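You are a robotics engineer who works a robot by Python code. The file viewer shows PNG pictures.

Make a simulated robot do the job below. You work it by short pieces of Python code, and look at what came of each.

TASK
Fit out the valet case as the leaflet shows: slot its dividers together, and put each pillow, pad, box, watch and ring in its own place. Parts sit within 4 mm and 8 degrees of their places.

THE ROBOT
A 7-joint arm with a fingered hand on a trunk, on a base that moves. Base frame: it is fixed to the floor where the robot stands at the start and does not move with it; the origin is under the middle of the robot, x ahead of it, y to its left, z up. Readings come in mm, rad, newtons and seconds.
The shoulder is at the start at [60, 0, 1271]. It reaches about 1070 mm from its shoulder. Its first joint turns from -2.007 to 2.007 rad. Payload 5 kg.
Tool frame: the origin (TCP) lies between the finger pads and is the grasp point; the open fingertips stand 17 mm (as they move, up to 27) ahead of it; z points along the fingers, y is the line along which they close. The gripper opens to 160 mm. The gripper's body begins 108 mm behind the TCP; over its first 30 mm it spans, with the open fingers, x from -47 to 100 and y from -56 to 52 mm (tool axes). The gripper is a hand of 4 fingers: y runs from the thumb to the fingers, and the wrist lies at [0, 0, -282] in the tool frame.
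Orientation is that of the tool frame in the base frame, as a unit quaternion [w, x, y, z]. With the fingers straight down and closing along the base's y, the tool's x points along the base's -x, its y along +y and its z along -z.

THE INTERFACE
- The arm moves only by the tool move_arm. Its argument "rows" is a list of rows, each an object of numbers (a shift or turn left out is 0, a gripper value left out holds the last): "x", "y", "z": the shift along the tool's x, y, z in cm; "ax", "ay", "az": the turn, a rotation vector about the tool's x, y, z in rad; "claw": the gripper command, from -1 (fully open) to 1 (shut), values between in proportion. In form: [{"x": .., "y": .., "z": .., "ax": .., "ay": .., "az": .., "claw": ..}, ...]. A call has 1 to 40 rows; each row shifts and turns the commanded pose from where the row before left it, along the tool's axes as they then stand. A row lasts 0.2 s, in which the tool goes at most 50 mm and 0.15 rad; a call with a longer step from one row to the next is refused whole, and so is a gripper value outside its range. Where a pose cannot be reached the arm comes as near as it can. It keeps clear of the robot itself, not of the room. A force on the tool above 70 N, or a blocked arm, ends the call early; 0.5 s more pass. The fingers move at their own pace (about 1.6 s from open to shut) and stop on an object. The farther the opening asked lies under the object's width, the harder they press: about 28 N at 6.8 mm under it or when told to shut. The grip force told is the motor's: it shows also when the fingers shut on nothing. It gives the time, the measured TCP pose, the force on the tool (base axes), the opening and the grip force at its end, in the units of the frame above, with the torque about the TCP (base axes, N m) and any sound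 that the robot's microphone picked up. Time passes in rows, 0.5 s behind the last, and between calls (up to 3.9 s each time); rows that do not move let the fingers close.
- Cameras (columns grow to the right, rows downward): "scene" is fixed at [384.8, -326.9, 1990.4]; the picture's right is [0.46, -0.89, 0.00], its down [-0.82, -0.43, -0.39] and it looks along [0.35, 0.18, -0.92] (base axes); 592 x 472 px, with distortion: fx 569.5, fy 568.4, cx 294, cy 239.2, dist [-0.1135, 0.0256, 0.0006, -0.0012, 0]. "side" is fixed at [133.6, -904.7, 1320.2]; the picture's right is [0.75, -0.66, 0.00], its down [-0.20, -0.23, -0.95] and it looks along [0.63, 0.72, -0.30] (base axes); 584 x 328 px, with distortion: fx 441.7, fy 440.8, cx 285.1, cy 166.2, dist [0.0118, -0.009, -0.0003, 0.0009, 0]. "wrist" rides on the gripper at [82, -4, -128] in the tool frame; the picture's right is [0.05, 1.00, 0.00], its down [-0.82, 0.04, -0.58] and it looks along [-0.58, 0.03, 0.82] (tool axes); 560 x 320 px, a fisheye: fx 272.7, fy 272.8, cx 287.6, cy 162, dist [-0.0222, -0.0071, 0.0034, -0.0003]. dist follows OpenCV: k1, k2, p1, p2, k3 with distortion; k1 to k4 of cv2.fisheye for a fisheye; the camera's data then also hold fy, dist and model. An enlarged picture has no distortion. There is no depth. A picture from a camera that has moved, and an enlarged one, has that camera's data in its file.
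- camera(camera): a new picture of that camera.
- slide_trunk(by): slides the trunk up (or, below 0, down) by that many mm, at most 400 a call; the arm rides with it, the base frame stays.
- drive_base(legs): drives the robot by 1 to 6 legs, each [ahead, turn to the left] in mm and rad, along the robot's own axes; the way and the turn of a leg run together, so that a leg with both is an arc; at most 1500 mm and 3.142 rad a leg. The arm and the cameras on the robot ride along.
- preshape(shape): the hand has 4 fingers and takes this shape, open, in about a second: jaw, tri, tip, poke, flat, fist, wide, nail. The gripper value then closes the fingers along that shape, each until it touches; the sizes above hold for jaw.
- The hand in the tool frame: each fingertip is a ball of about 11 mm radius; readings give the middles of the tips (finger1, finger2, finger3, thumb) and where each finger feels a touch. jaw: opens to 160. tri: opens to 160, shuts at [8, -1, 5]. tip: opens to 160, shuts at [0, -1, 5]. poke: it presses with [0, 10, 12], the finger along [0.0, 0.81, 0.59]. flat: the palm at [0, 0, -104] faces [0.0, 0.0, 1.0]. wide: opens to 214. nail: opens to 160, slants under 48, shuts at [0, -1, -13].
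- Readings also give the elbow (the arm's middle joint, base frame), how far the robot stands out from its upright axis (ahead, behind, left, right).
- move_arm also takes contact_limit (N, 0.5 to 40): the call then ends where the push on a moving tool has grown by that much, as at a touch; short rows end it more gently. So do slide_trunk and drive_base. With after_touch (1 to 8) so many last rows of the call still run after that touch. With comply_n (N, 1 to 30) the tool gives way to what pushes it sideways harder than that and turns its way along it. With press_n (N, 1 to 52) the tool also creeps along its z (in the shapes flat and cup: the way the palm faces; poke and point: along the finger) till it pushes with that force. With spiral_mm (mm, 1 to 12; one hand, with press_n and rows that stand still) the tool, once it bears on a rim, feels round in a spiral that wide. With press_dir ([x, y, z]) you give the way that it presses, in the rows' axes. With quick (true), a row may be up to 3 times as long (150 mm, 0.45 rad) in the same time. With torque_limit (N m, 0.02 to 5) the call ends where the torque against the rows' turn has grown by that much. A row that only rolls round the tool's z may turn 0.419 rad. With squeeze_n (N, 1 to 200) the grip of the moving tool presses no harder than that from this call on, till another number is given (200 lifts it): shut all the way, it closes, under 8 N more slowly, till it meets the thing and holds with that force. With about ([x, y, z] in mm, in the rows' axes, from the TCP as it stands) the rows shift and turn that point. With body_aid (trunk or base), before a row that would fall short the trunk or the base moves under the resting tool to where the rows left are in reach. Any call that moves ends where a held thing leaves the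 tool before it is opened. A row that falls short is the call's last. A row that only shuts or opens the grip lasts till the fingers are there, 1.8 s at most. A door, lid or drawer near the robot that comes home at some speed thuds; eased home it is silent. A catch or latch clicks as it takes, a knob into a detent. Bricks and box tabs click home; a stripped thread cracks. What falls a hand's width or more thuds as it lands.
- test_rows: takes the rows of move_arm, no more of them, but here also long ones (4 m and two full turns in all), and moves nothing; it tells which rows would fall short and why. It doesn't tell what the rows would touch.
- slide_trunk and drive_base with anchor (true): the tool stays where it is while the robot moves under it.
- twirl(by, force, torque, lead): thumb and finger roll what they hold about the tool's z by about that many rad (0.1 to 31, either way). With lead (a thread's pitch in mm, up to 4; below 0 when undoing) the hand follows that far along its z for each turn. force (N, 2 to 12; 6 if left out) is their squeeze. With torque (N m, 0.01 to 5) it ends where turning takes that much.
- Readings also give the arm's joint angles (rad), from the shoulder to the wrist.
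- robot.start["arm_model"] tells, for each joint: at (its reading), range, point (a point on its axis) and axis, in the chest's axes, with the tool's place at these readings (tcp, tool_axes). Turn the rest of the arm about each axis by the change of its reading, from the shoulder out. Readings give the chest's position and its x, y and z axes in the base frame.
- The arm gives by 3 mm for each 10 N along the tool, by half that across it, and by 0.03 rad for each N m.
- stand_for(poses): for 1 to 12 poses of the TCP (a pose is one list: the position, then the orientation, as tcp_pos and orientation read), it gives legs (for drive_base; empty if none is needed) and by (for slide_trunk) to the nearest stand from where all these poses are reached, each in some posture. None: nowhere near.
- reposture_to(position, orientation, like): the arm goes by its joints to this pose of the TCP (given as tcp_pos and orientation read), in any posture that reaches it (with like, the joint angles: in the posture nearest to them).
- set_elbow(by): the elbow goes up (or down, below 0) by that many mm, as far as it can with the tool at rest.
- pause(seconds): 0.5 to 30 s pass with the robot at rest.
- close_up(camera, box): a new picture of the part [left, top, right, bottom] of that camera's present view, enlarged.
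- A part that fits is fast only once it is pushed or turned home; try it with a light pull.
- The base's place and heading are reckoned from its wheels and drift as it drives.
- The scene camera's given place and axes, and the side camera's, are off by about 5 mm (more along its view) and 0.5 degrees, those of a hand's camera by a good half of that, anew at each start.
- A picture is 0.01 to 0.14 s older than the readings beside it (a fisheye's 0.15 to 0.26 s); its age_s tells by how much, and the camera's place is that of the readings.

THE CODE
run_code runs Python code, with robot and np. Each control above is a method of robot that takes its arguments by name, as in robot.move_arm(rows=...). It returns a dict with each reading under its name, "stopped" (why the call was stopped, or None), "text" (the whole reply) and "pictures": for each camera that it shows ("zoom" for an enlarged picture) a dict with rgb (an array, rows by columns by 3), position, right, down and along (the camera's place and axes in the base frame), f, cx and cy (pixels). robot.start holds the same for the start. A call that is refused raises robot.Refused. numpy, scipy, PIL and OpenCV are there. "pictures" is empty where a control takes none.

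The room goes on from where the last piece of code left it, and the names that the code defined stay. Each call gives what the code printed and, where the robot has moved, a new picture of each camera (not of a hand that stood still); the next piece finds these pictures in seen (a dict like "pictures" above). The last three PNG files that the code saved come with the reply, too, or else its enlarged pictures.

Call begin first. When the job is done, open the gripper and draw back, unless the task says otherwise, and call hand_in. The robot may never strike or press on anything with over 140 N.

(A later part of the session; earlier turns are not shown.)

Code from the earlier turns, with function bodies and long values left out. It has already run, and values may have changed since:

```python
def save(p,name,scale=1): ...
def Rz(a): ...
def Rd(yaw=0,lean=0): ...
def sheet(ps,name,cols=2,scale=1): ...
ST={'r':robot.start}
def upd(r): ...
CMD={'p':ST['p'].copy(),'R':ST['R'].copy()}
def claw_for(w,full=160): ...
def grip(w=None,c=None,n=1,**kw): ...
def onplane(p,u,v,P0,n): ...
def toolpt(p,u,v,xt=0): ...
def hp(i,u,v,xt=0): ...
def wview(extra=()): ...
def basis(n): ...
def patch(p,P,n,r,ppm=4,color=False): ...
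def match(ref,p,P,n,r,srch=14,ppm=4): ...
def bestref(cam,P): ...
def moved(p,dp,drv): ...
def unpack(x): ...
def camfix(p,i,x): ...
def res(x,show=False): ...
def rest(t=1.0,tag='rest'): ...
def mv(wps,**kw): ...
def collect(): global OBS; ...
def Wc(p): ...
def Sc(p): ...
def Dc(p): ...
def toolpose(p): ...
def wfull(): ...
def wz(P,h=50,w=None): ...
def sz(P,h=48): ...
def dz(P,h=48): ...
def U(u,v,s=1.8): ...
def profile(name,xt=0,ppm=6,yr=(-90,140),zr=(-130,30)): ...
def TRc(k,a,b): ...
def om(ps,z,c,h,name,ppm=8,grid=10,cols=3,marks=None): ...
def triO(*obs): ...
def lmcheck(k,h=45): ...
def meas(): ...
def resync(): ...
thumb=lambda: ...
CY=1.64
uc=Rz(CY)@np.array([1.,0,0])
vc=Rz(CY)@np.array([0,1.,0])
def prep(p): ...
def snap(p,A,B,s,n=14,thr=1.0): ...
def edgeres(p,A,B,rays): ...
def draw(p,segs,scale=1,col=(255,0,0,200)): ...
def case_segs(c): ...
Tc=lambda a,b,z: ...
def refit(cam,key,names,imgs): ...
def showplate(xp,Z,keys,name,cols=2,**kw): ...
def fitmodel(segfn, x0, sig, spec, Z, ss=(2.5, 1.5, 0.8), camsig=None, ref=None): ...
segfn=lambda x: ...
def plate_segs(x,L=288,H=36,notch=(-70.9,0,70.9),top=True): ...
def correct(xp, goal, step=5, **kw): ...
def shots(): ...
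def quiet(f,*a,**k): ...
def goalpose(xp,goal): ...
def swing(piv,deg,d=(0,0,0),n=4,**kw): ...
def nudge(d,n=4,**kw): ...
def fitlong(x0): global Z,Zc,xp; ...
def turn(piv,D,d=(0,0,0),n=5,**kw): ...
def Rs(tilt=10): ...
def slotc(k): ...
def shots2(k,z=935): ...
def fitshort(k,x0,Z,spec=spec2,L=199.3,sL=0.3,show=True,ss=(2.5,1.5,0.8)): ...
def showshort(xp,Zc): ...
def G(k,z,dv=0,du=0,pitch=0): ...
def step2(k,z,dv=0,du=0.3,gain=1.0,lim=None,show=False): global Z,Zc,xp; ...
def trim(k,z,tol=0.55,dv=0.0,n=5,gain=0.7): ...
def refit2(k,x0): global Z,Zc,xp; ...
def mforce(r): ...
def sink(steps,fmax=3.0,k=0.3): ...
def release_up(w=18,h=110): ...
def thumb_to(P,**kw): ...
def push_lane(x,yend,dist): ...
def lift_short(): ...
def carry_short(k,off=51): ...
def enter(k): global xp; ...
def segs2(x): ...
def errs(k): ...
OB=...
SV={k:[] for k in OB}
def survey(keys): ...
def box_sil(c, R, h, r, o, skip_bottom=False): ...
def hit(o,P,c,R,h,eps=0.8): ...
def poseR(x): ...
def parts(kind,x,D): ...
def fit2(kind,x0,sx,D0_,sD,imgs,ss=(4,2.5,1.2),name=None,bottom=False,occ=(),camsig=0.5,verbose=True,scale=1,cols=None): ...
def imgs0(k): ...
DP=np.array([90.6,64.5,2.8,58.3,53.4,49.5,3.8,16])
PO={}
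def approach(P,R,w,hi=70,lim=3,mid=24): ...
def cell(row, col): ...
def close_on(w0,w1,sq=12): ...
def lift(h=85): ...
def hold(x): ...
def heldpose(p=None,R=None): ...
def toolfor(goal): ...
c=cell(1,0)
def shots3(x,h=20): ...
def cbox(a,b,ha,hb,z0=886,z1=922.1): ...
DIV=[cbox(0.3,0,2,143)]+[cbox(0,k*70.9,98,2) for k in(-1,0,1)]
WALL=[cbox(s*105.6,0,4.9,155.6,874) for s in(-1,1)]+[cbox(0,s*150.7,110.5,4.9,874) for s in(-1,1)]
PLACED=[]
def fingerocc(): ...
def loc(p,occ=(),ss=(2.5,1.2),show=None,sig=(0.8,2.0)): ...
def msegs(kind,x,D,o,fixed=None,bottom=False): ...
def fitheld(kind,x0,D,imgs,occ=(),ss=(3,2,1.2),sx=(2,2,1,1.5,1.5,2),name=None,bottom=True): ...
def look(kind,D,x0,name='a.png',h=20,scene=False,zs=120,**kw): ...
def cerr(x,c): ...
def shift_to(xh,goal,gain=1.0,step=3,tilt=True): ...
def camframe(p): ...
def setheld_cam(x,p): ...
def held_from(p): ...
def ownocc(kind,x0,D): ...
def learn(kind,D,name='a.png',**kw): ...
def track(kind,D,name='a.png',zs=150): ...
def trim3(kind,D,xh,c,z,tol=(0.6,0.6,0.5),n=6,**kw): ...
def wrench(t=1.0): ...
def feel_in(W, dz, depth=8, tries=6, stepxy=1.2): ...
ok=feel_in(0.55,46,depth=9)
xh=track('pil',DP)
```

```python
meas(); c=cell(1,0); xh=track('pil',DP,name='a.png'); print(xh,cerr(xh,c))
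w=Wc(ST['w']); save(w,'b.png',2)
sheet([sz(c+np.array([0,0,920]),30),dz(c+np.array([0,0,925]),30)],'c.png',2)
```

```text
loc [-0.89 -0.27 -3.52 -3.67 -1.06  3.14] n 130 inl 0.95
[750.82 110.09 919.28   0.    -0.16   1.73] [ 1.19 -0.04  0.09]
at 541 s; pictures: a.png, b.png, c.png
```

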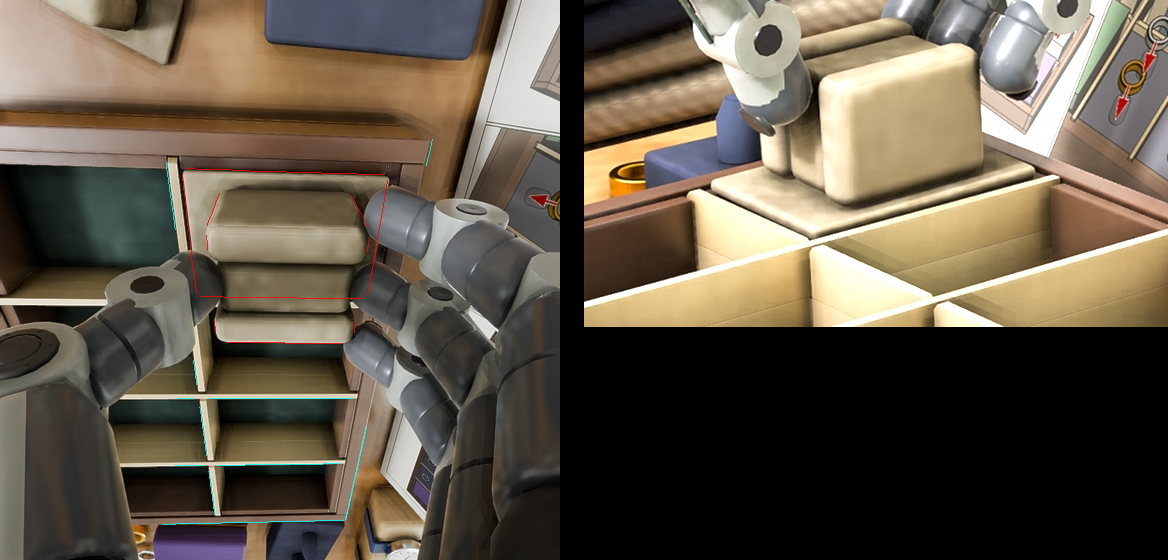

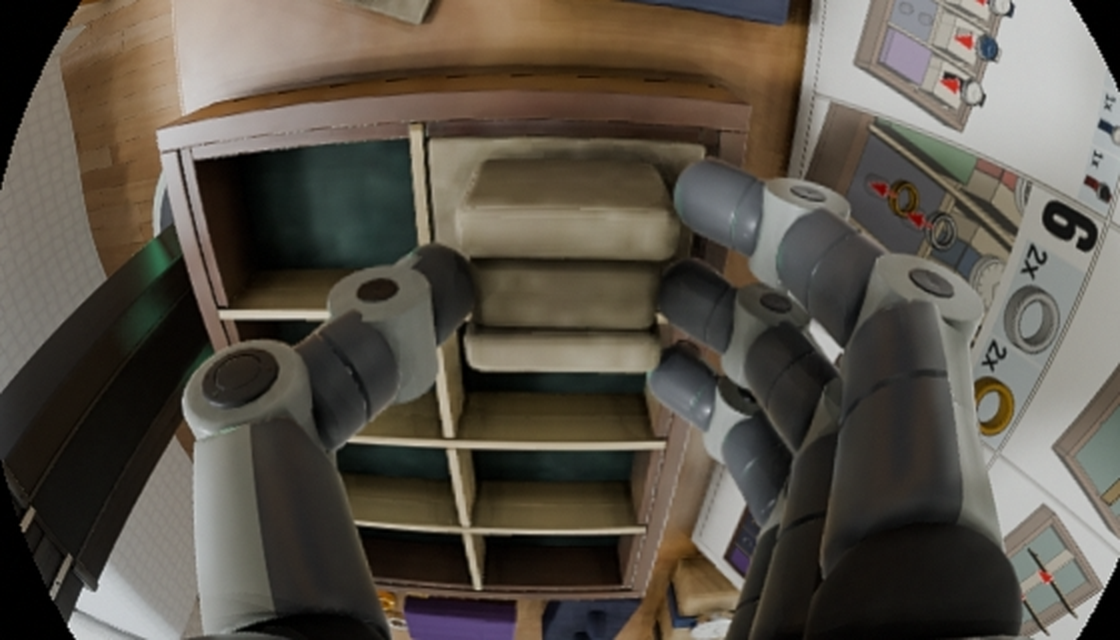

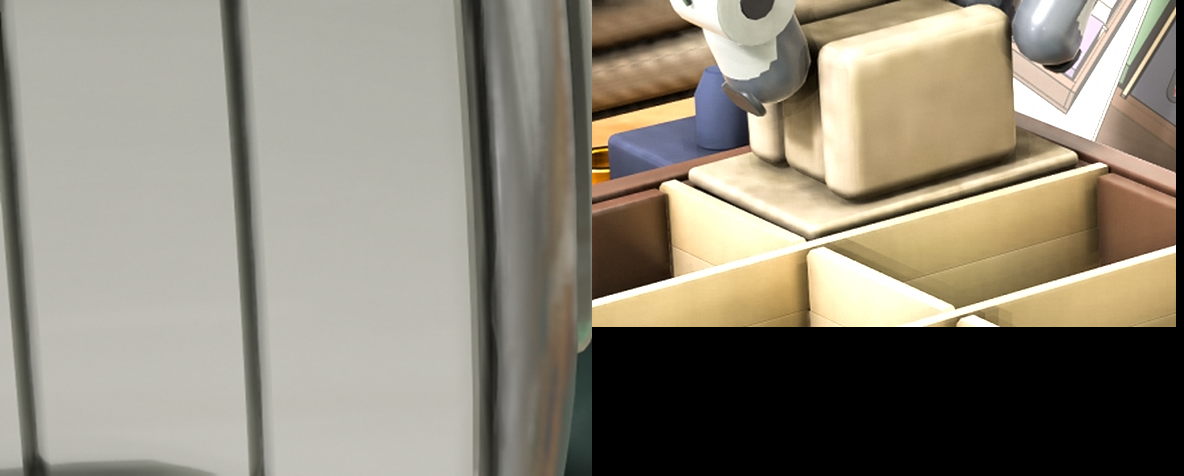

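```python
r=nudge((-1.3,0,0),n=3); rest(0.8)
meas(); xh=track('pil',DP,name='a.png'); print(xh,cerr(xh,c))
ok=sink([1.5,1.5,1.5,2,2],fmax=0.4); print(ok)
if not ok: print(wrench())
```

```text
nudge p [753.3 111.3 967.4] err [1.8  0.26 1.02] rot [ 0.42 -0.05  0.17] F [ 0.2 -0.9 -0.1] M [-0.01  0.01  0.03] w 50.6 g 7.4 stop None
     ['touch: [[27.9, 28.2, 5.1], [-0.4, 25.4, 7.0], [-25.9, 28.3, 5.3], [0.5, -27.7, 4.2]]', "joints allow a turn about the tool's z of: [3.84, -4.014]"]
rest p [753.3 111.3 967.4] err [1.8  0.26 1.02] rot [ 0.42 -0.05  0.17] F [-0.6  0.2 -0.4] M [ 0.01  0.03 -0.01] w 50.6 g 7.7 stop None
     ['mean force: [-0.1, -0.11, -0.3]', 'touch: [[27.7, 28.4, 5.7], [0.4, 26.1, 6.1], [-26.5, 28.2, 5.9], [0.1, -28.0, 4.3]]']
loc [-0.87 -0.27 -3.52 -3.65 -1.04  3.09] n 130 inl 0.95
[750.83 110.1  919.28   0.    -0.16   1.73] [ 1.19 -0.03  0.09]
sink 1.5 [753.4 111.5 967.1] F [ 0.1  -0.03 -0.5 ] M [-0.03, -0.01, 0.04] None
sink 3.0 [751.7 111.2 968.2] F [-0.64  0.43  4.53] M [-0.03, -0.01, 0.0] None
False
(array([-0.83,  0.41,  3.97]), array([0.04, 0.02, 0.  ]))
at 547 s; pictures: scene, wrist, side, a.png
```

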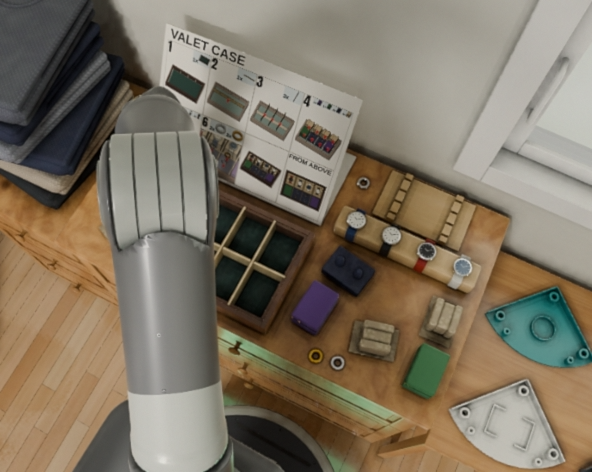

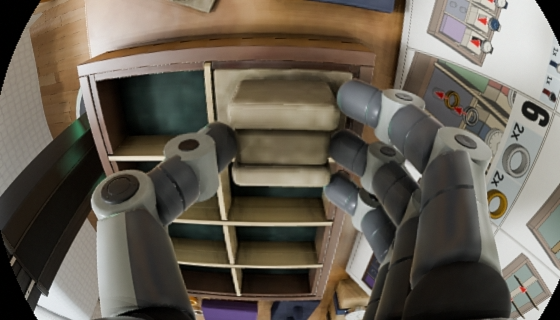

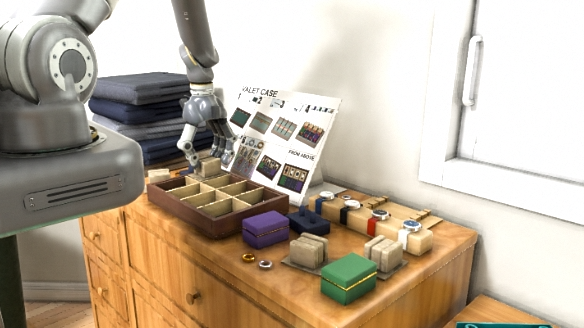

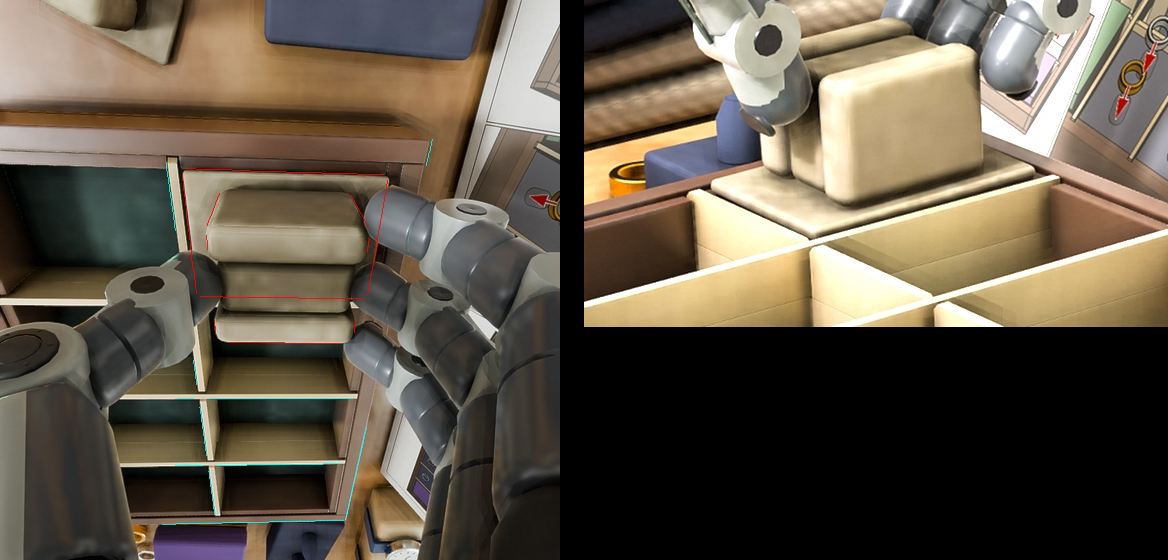

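```python
meas(); w=Wc(ST['w'])
cs={'FL':c-uc*45+vc*32,'BL':c+uc*45+vc*32,'FR':c-uc*45-vc*32,'BR':c+uc*45-vc*32}
Z=np.array([0,0,921])
A=[wz(cs['FL']+Z,30),wz(cs['BL']+Z,30),wz(cs['FR']+Z,30),wz(cs['BR']+Z,30)]
sheet(A,'a.png',2)
B=[dz(cs[k]+Z,12) for k in ['FL','BL','FR','BR']]
sheet(B,'b.png',2)
print(ST['mp'])
```

```text
[751.64 110.91 967.87]
at 547 s; pictures: a.png, b.png
```

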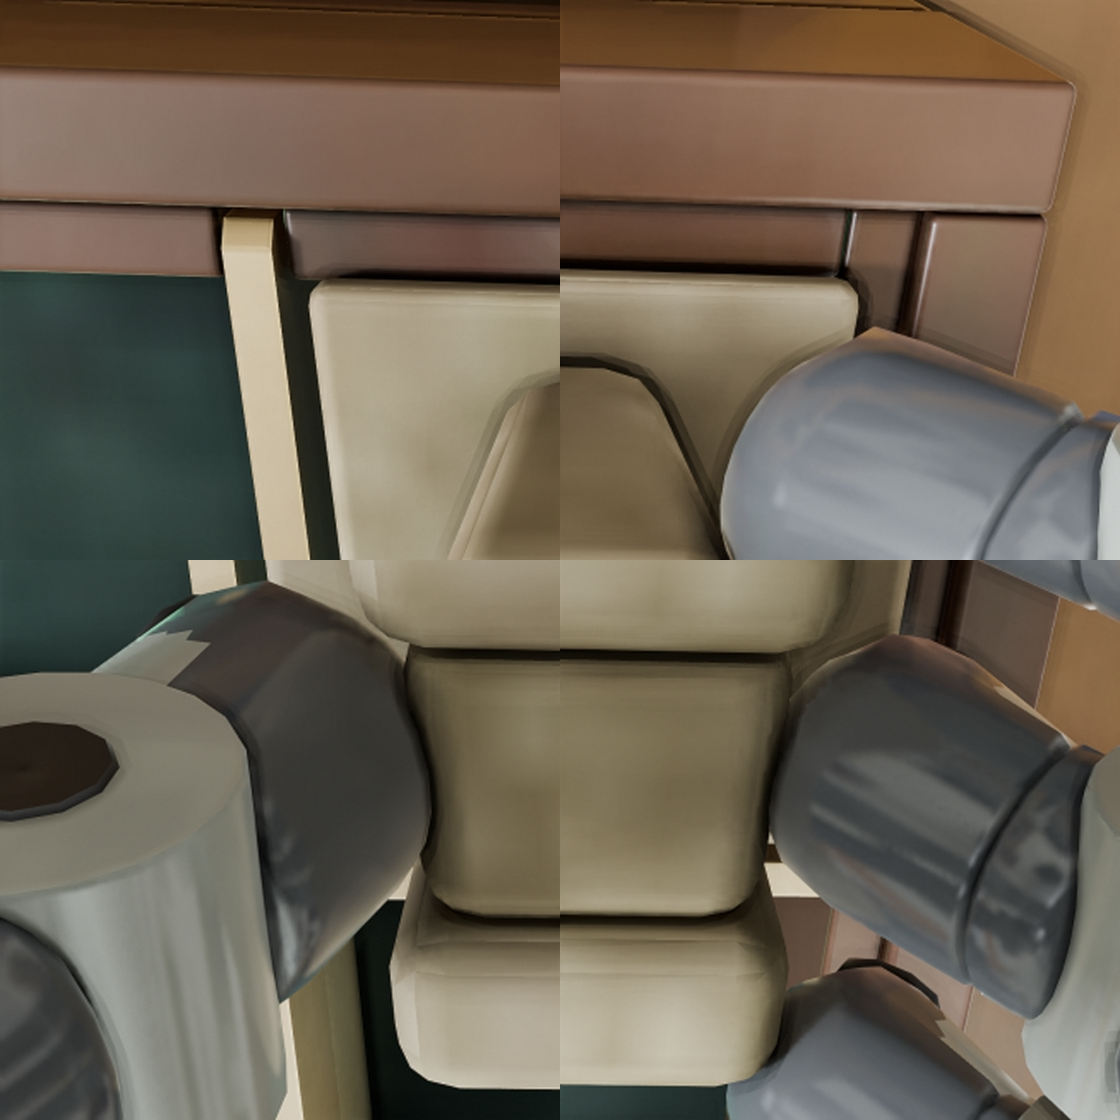

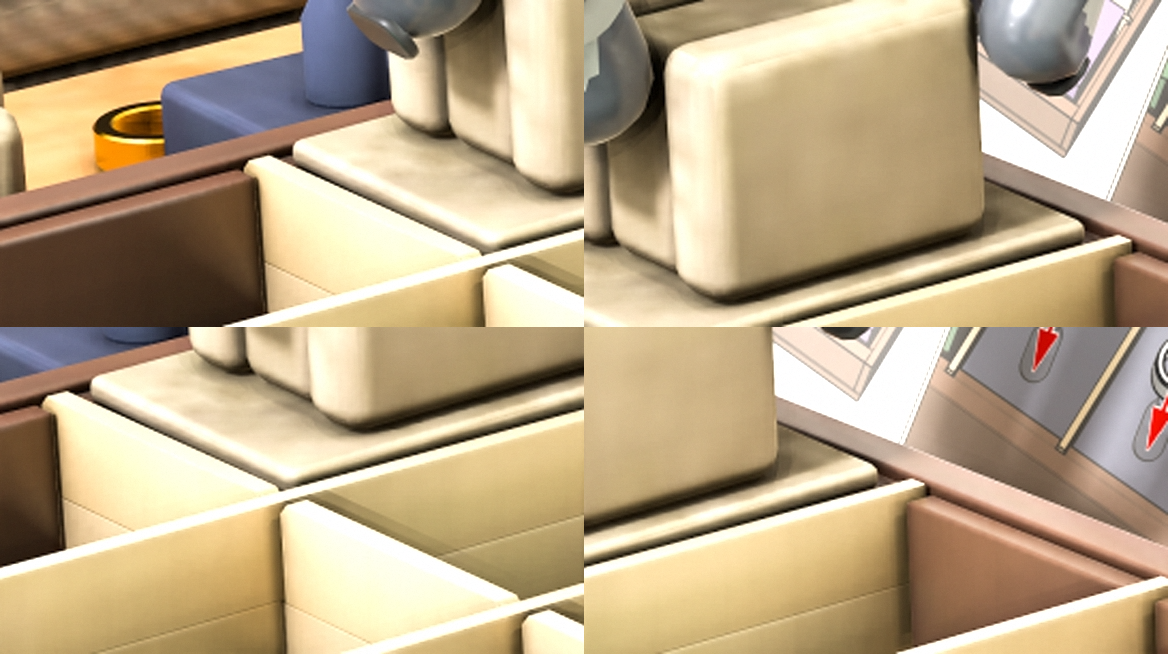

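```python
print(CMD['p'])
r=nudge((0,0,1.5),n=2)
r=nudge((-1.3,-1.3,0),n=3); rest(0.8)
ok=sink([1.5,1.5,2,2],fmax=0.6); print(ok)
if not ok: print(wrench())
meas(); 
A=[wz(cs['FL']+Z,30),wz(cs['BL']+Z,30)]
sheet(A,'a.png',2)
```

```text
[751.5  111.04 963.38]
nudge p [751.4 111.2 968.5] err [-0.1   0.16  3.62] rot [ 0.5  -0.13  0.17] F [-0.1  0.5  0.2] M [0.03 0.01 0.02] w 50.6 g 7.4 stop None
     ['touch: [[28.0, 28.3, 6.6], [-0.2, 26.0, 7.2], [-25.3, 28.0, 6.3], [0.0, -28.2, 3.9]]', "joints allow a turn about the tool's z of: [3.84, -4.014]"]
nudge p [751.9 108.8 966.2] err [ 1.7  -0.94  1.32] rot [ 0.5  -0.14  0.33] F [0.3 1.5 1.8] M [ 0.   -0.11  0.08] w 50.6 g 7.1 stop None
     ['touch: [[28.4, 28.2, 5.5], [0.2, 25.0, 5.6], [-26.7, 27.8, 5.6], [-0.1, -28.3, 3.9]]', "joints allow a turn about the tool's z of: [3.84, -4.014]"]
rest p [751.8 108.5 966.2] err [ 1.6  -1.24  1.32] rot [ 0.5  -0.3   0.25] F [-0.5  0.7  2.1] M [ 0.   -0.05  0.05] w 50.6 g 6.7 stop None
     ['mean force: [-0.22, 0.79, 1.78]', 'touch: [[28.2, 27.1, 6.5], [0.7, 26.0, 6.3], [-25.8, 27.9, 6.1], [-0.3, -27.8, 3.9]]']
sink 1.5 [751.1 108.6 963.7] F [ 0.25  0.1  -0.44] M [-0.03, -0.02, 0.0] None
sink 3.0 [751.  109.3 963.1] F [-0.19 -0.14 -0.7 ] M [0.02, 0.0, 0.03] None
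sink 5.0 [749.7 108.8 962.4] F [ 0.08  0.11 -0.7 ] M [0.0, 0.01, 0.03] None
sink 7.0 [751.1 109.9 959.4] F [-0.18 -0.58 -0.47] M [-0.05, 0.0, -0.01] None
True
at 554 s; pictures: scene, wrist, side, a.png
```

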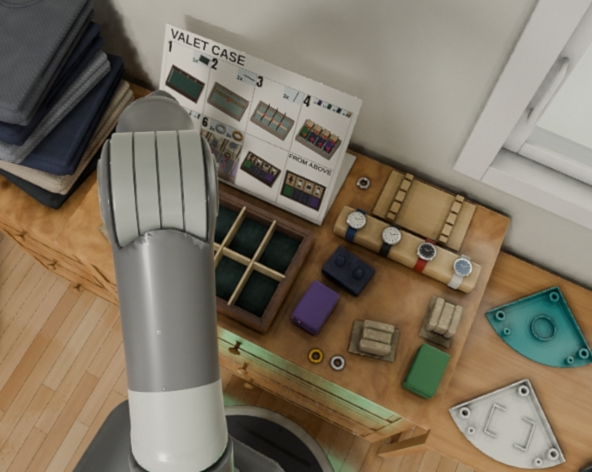

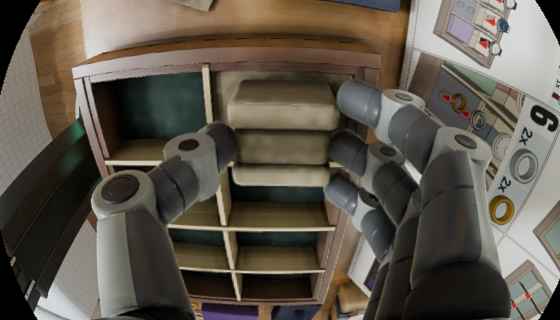

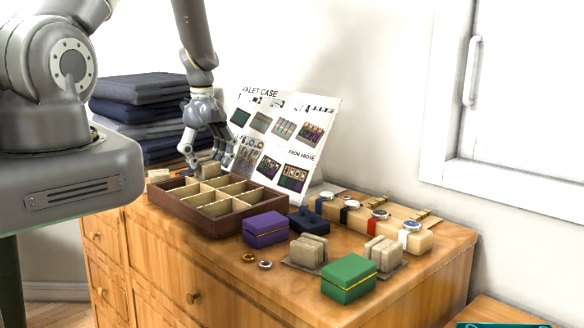

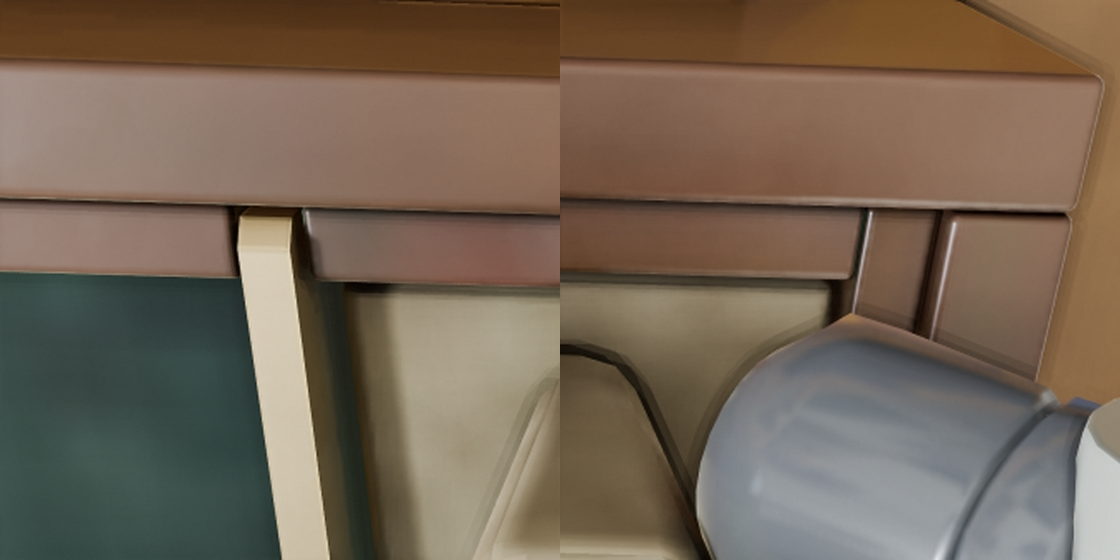

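```python
ok=sink([5,5,4,3,2,1.5],fmax=0.6); print(ok, ST['r']['fingertips'])
meas(); sheet([dz(c+np.array([0,0,930]),24), wz(c+np.array([0,0,925]),110)],'a.png',2)
```

```text
sink 5 [751.6 108.7 954.4] F [-0.22 -0.13 -0.75] M [-0.01, 0.02, 0.0] None
sink 10 [750.7 110.7 950.1] F [ 0.01 -0.53 -0.35] M [-0.02, -0.04, -0.02] None
sink 14 [750.7 111.  945.5] F [-0.06 -0.61 -0.22] M [0.01, 0.0, 0.02] None
sink 17 [751.2 110.4 943.2] F [ 0.02 -0.51 -0.27] M [-0.03, 0.01, -0.01] None
sink 19 [750.9 109.2 940.9] F [-0.14 -0.76  0.05] M [-0.04, 0.0, -0.04] None
sink 20.5 [749.9 109.6 939.8] F [-0.01 -0.34 -0.16] M [-0.06, 0.01, -0.02] None
True [[30.4, 35.8, 5.6], [0.0, 34.9, 5.2], [-30.5, 35.7, 6.1], [0.4, -38.8, 3.8]]
at 563 s; pictures: scene, wrist, side, a.png
```

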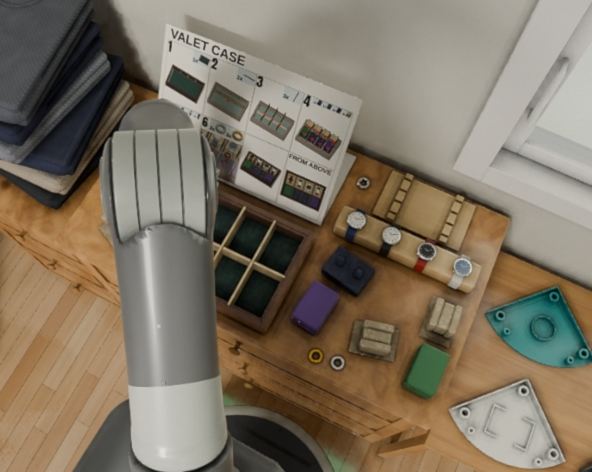

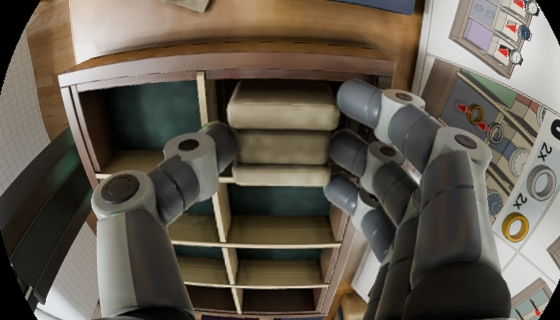

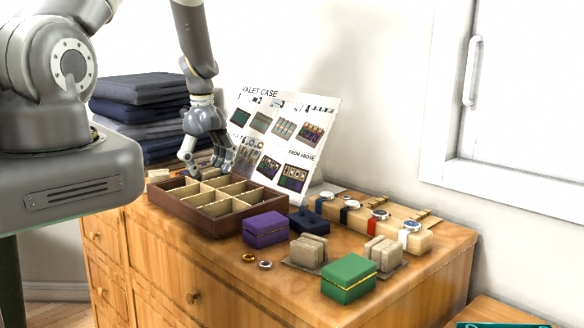

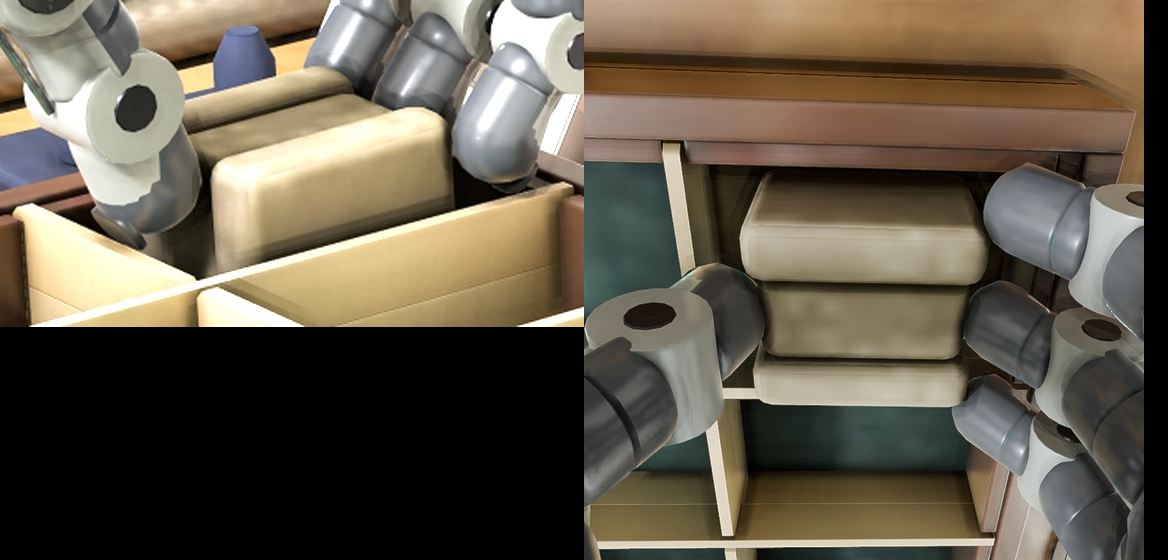

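```python
sink([1.0],fmax=0.6)
r=grip(56,n=3); r=grip(64,n=3); print(r['fingertips'], r.get('sound'))
p0=CMD['p'].copy()
mv([(p0+np.array([0,0,25]),None,8),(p0+np.array([0,0,90]),None,30)])
meas(); sheet([dz(c+np.array([0,0,925]),30), wz(c+np.array([0,0,925]),80)],'a.png',2)
```

```text
sink 1.0 [749.6 109.5 939.4] F [ 0.23 -0.52 -0.12] M [-0.01, -0.03, -0.03] None
grip p [749.7 109.5 939.4] err [-0.39 -0.25  3.02] rot [ 0.5  -0.13  0.17] F [-1.  -0.2  0.1] M [ 0.   -0.03  0.03] w 54.1 g 0.1 stop None
     ['mean force: [0.43, -0.13, -0.28]', "joints allow a turn about the tool's z of: [3.665, -4.014]"]
grip p [750.9 109.3 939.6] err [ 0.81 -0.45  3.22] rot [ 0.5  -0.3   0.25] F [5.7 0.1 1.7] M [ 0.   -0.04  0.04] w 63.5 g 0.1 stop None
     ['mean force: [3.05, 0.19, 0.88]', 'touch: [-, -, -, [-7.8, -49.3, 17.3]]', "joints allow a turn about the tool's z of: [3.665, -4.014]"]
[[29.2, 41.8, 7.0], [-0.5, 41.9, 7.5], [-30.2, 41.9, 6.7], [-0.1, -44.2, 4.3]] None
at p [ 749.2  106.  1026.9] err [-0.89 -3.75  0.52] rot [ 0.42 -0.05  0.17] F [ 0.5  0.8 -0.1] M [-0.02  0.    0.01] w 63.4 g 0.1 stop None
     ['mean force: [-0.17, 0.06, 0.09]']
at 571 s; pictures: scene, wrist, side, a.png
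```

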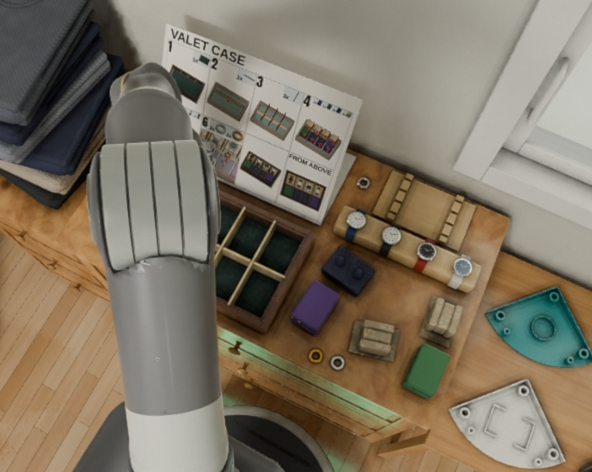

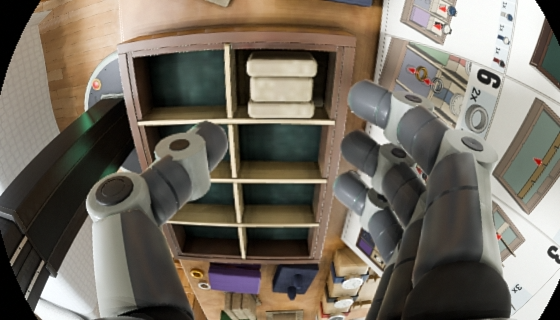

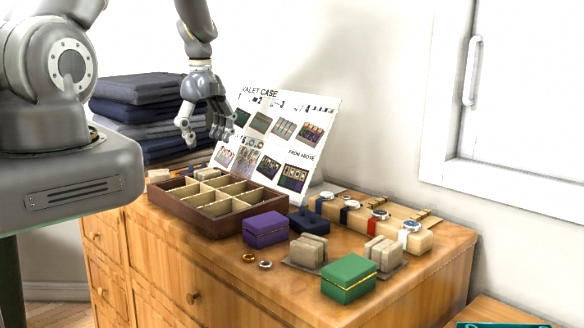

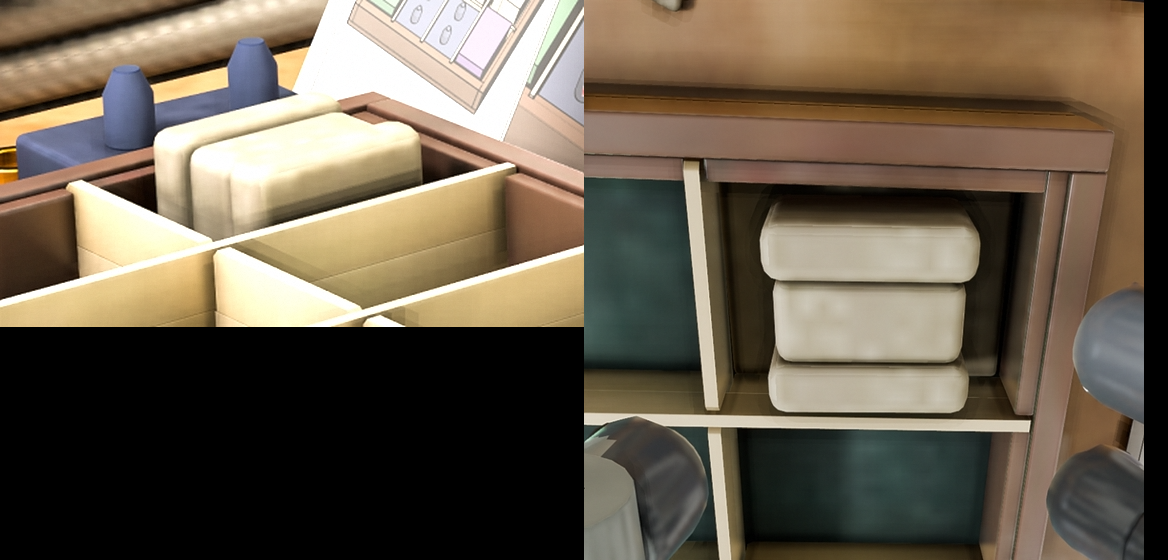

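```python
x0=np.array([c[0],c[1],885.5,0,0,CY])
own=[(np.array([c[0],c[1],912.]),Rz(CY),np.array([31,29,25.]),0)]
fo=fingerocc()
I=[loc(wz(c+np.array([0,0,925]),110),fo+own), loc(dz(c+np.array([0,0,925]),50),fo+own,sig=(1.5,0.5))]
oc=[(cc,R,h,r) for cc,R,h,r in DIV+WALL]
x,D=fit2('pil',x0,[2,2,2,0.3,0.3,1],DP,np.full(8,0.01),I,occ=oc+fo,name='a.png',camsig=0.2)
print(cerr(x,c))
PLACED+=own
print(DIV,WALL)
```

```text
loc [-0.37 -1.63 -2.4  -0.51  0.81  0.7 ] n 54 inl 1.0
loc [ 5.47 -1.22  0.34  0.54  2.34  2.91] n 179 inl 0.99
pil pose [747.86 112.16 885.56   4.91   1.26   1.85] dims [90.6 64.5  2.8 58.3 53.4 49.5  3.8 16. ] n 76 inl 0.89
[-1.71  2.12  0.21]
[(array([704.6 ,   2.41, 904.05]), array([[ 1.  , -0.03,  0.  ],
       [ 0.03,  1.  ,  0.  ],
       [ 0.  ,  0.  ,  1.  ]]), array([  2.  , 143.  ,  18.05]), 0.01), (array([706.33, -68.47, 904.05]), array([[ 1.  , -0.03,  0.  ],
       [ 0.03,  1.  ,  0.  ],
       [ 0.  ,  0.  ,  1.  ]]), array([98.  ,  2.  , 18.05]), 0.01), (array([704.3 ,   2.4 , 904.05]), array([[ 1.  , -0.03,  0.  ],
       [ 0.03,  1.  ,  0.  ],
       [ 0.  ,  0.  ,  1.  ]]), array([98.  ,  2.  , 18.05]), 0.01), (array([702.27,  73.27, 904.05]), array([[ 1.  , -0.03,  0.  ],
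       [ 0.03,  1.  ,  0.  ],
       [ 0.  ,  0.  ,  1.  ]]), array([98.  ,  2.  , 18.05]), 0.01)] [(array([598.74,  -0.62, 898.05]), array([[ 1.  , -0.03,  0.  ],
       [ 0.03,  1.  ,  0.  ],
       [ 0.  ,  0.  ,  1.  ]]), array([  4.9 , 155.6 ,  24.05]), 0.01), (array([809.86,   5.42, 898.05]), array([[ 1.  , -0.03,  0.  ],
       [ 0.03,  1.  ,  0.  ],
       [ 0.  ,  0.  ,  1.  ]]), array([  4.9 , 155.6 ,  24.05]), 0.01), (array([ 708.61, -148.24,  898.05]), array([[ 1.  , -0.03,  0.  ],
       [ 0.03,  1.  ,  0.  ],
       [ 0.  ,  0.  ,  1.  ]]), array([110.5 ,   4.9 ,  24.05]), 0.01), (array([699.99, 153.04, 898.05]), array([[ 1.  , -0.03,  0.  ],
       [ 0.03,  1.  ,  0.  ],
       [ 0.  ,  0.  ,  1.  ]]), array([110.5 ,   4.9 ,  24.05]), 0.01)]
at 571 s; pictures: a.png
```

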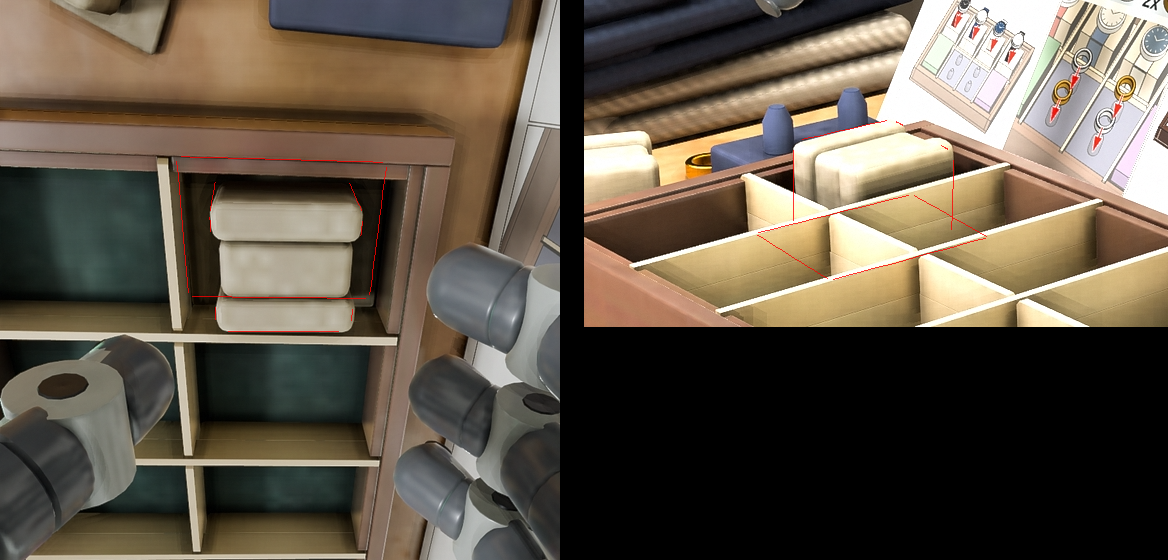

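```python
sheet([dz(c+np.array([0,0,928]),16), dz(PO['pil2'][:3]+np.array([0,0,35]),26)],'a.png',1,2)
sheet([wz(c+np.array([0,0,915]),50)],'b.png',1,2)
```

```text
at 571 s; pictures: a.png, b.png
```

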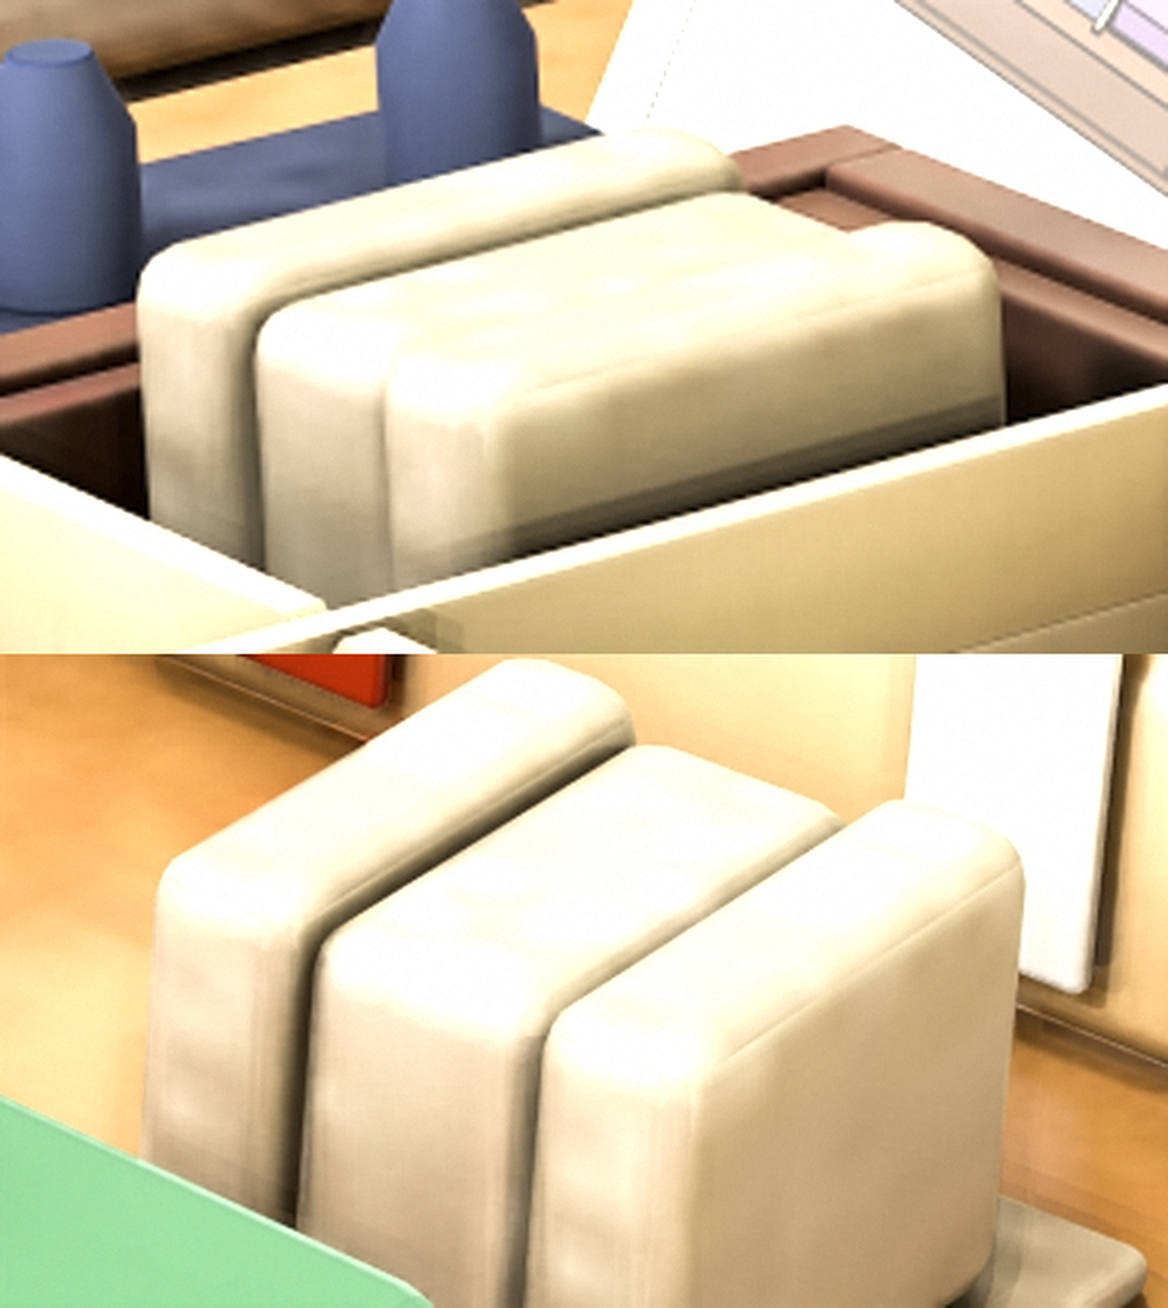

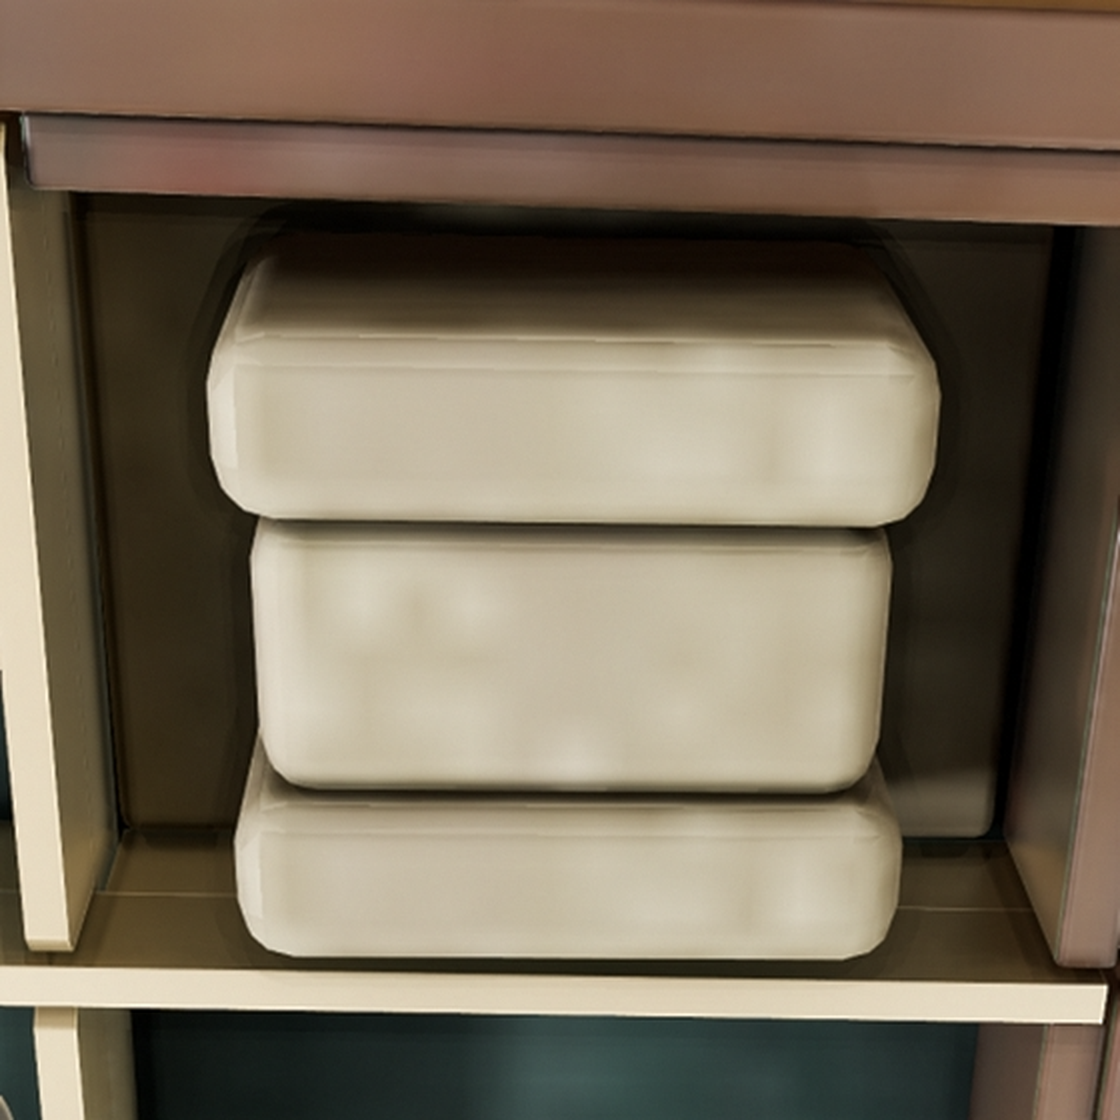

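```python
print(OB)
OB['rg2']=(757,290,877); SV['rg2']=[]
SV['pil4']=[];SV['pad2']=[]
mv([((720,195,1050),Rd(-90,0))],claw=claw_for(100)); survey(['pil4','pad2']); W1=Wc(ST['w'])
mv([((700,205,1040),Rd(0,0))]); survey(['pil4','pad2','rg2']); W2=Wc(ST['w'])
sheet(SV['pil4']+SV['pad2']+SV['rg2'],'a.png',3)
```

```text
{'pad1': (791.7, -242.6, 900), 'pil1': (788, -347, 900), 'pil2': (787, -457, 900), 'pil3': (688, -352, 900), 'purple': (682, -220, 900), 'green': (672, -464, 900), 'pad2': (783.4, 222.6, 900), 'pil4': (657, 225, 900)}
at p [ 719.6  195.2 1051. ] err [-0.4  0.2  1. ] rot [ 0.32 -0.16  0.49] F [-0.4  0.4 -0.7] M [0.03 0.   0.  ] w 99.6 g 0.1 stop None
     ['mean force: [-0.24, -0.21, -0.04]']
at p [ 700.1  204.6 1042.1] err [ 0.1 -0.4  2.1] rot [0.34 0.11 0.46] F [0.  0.3 0.8] M [-0.01  0.02 -0.01] w 99.6 g 0.1 stop None
     ['mean force: [0.18, -0.16, 0.26]']
at 577 s; pictures: scene, wrist, side, a.png
```

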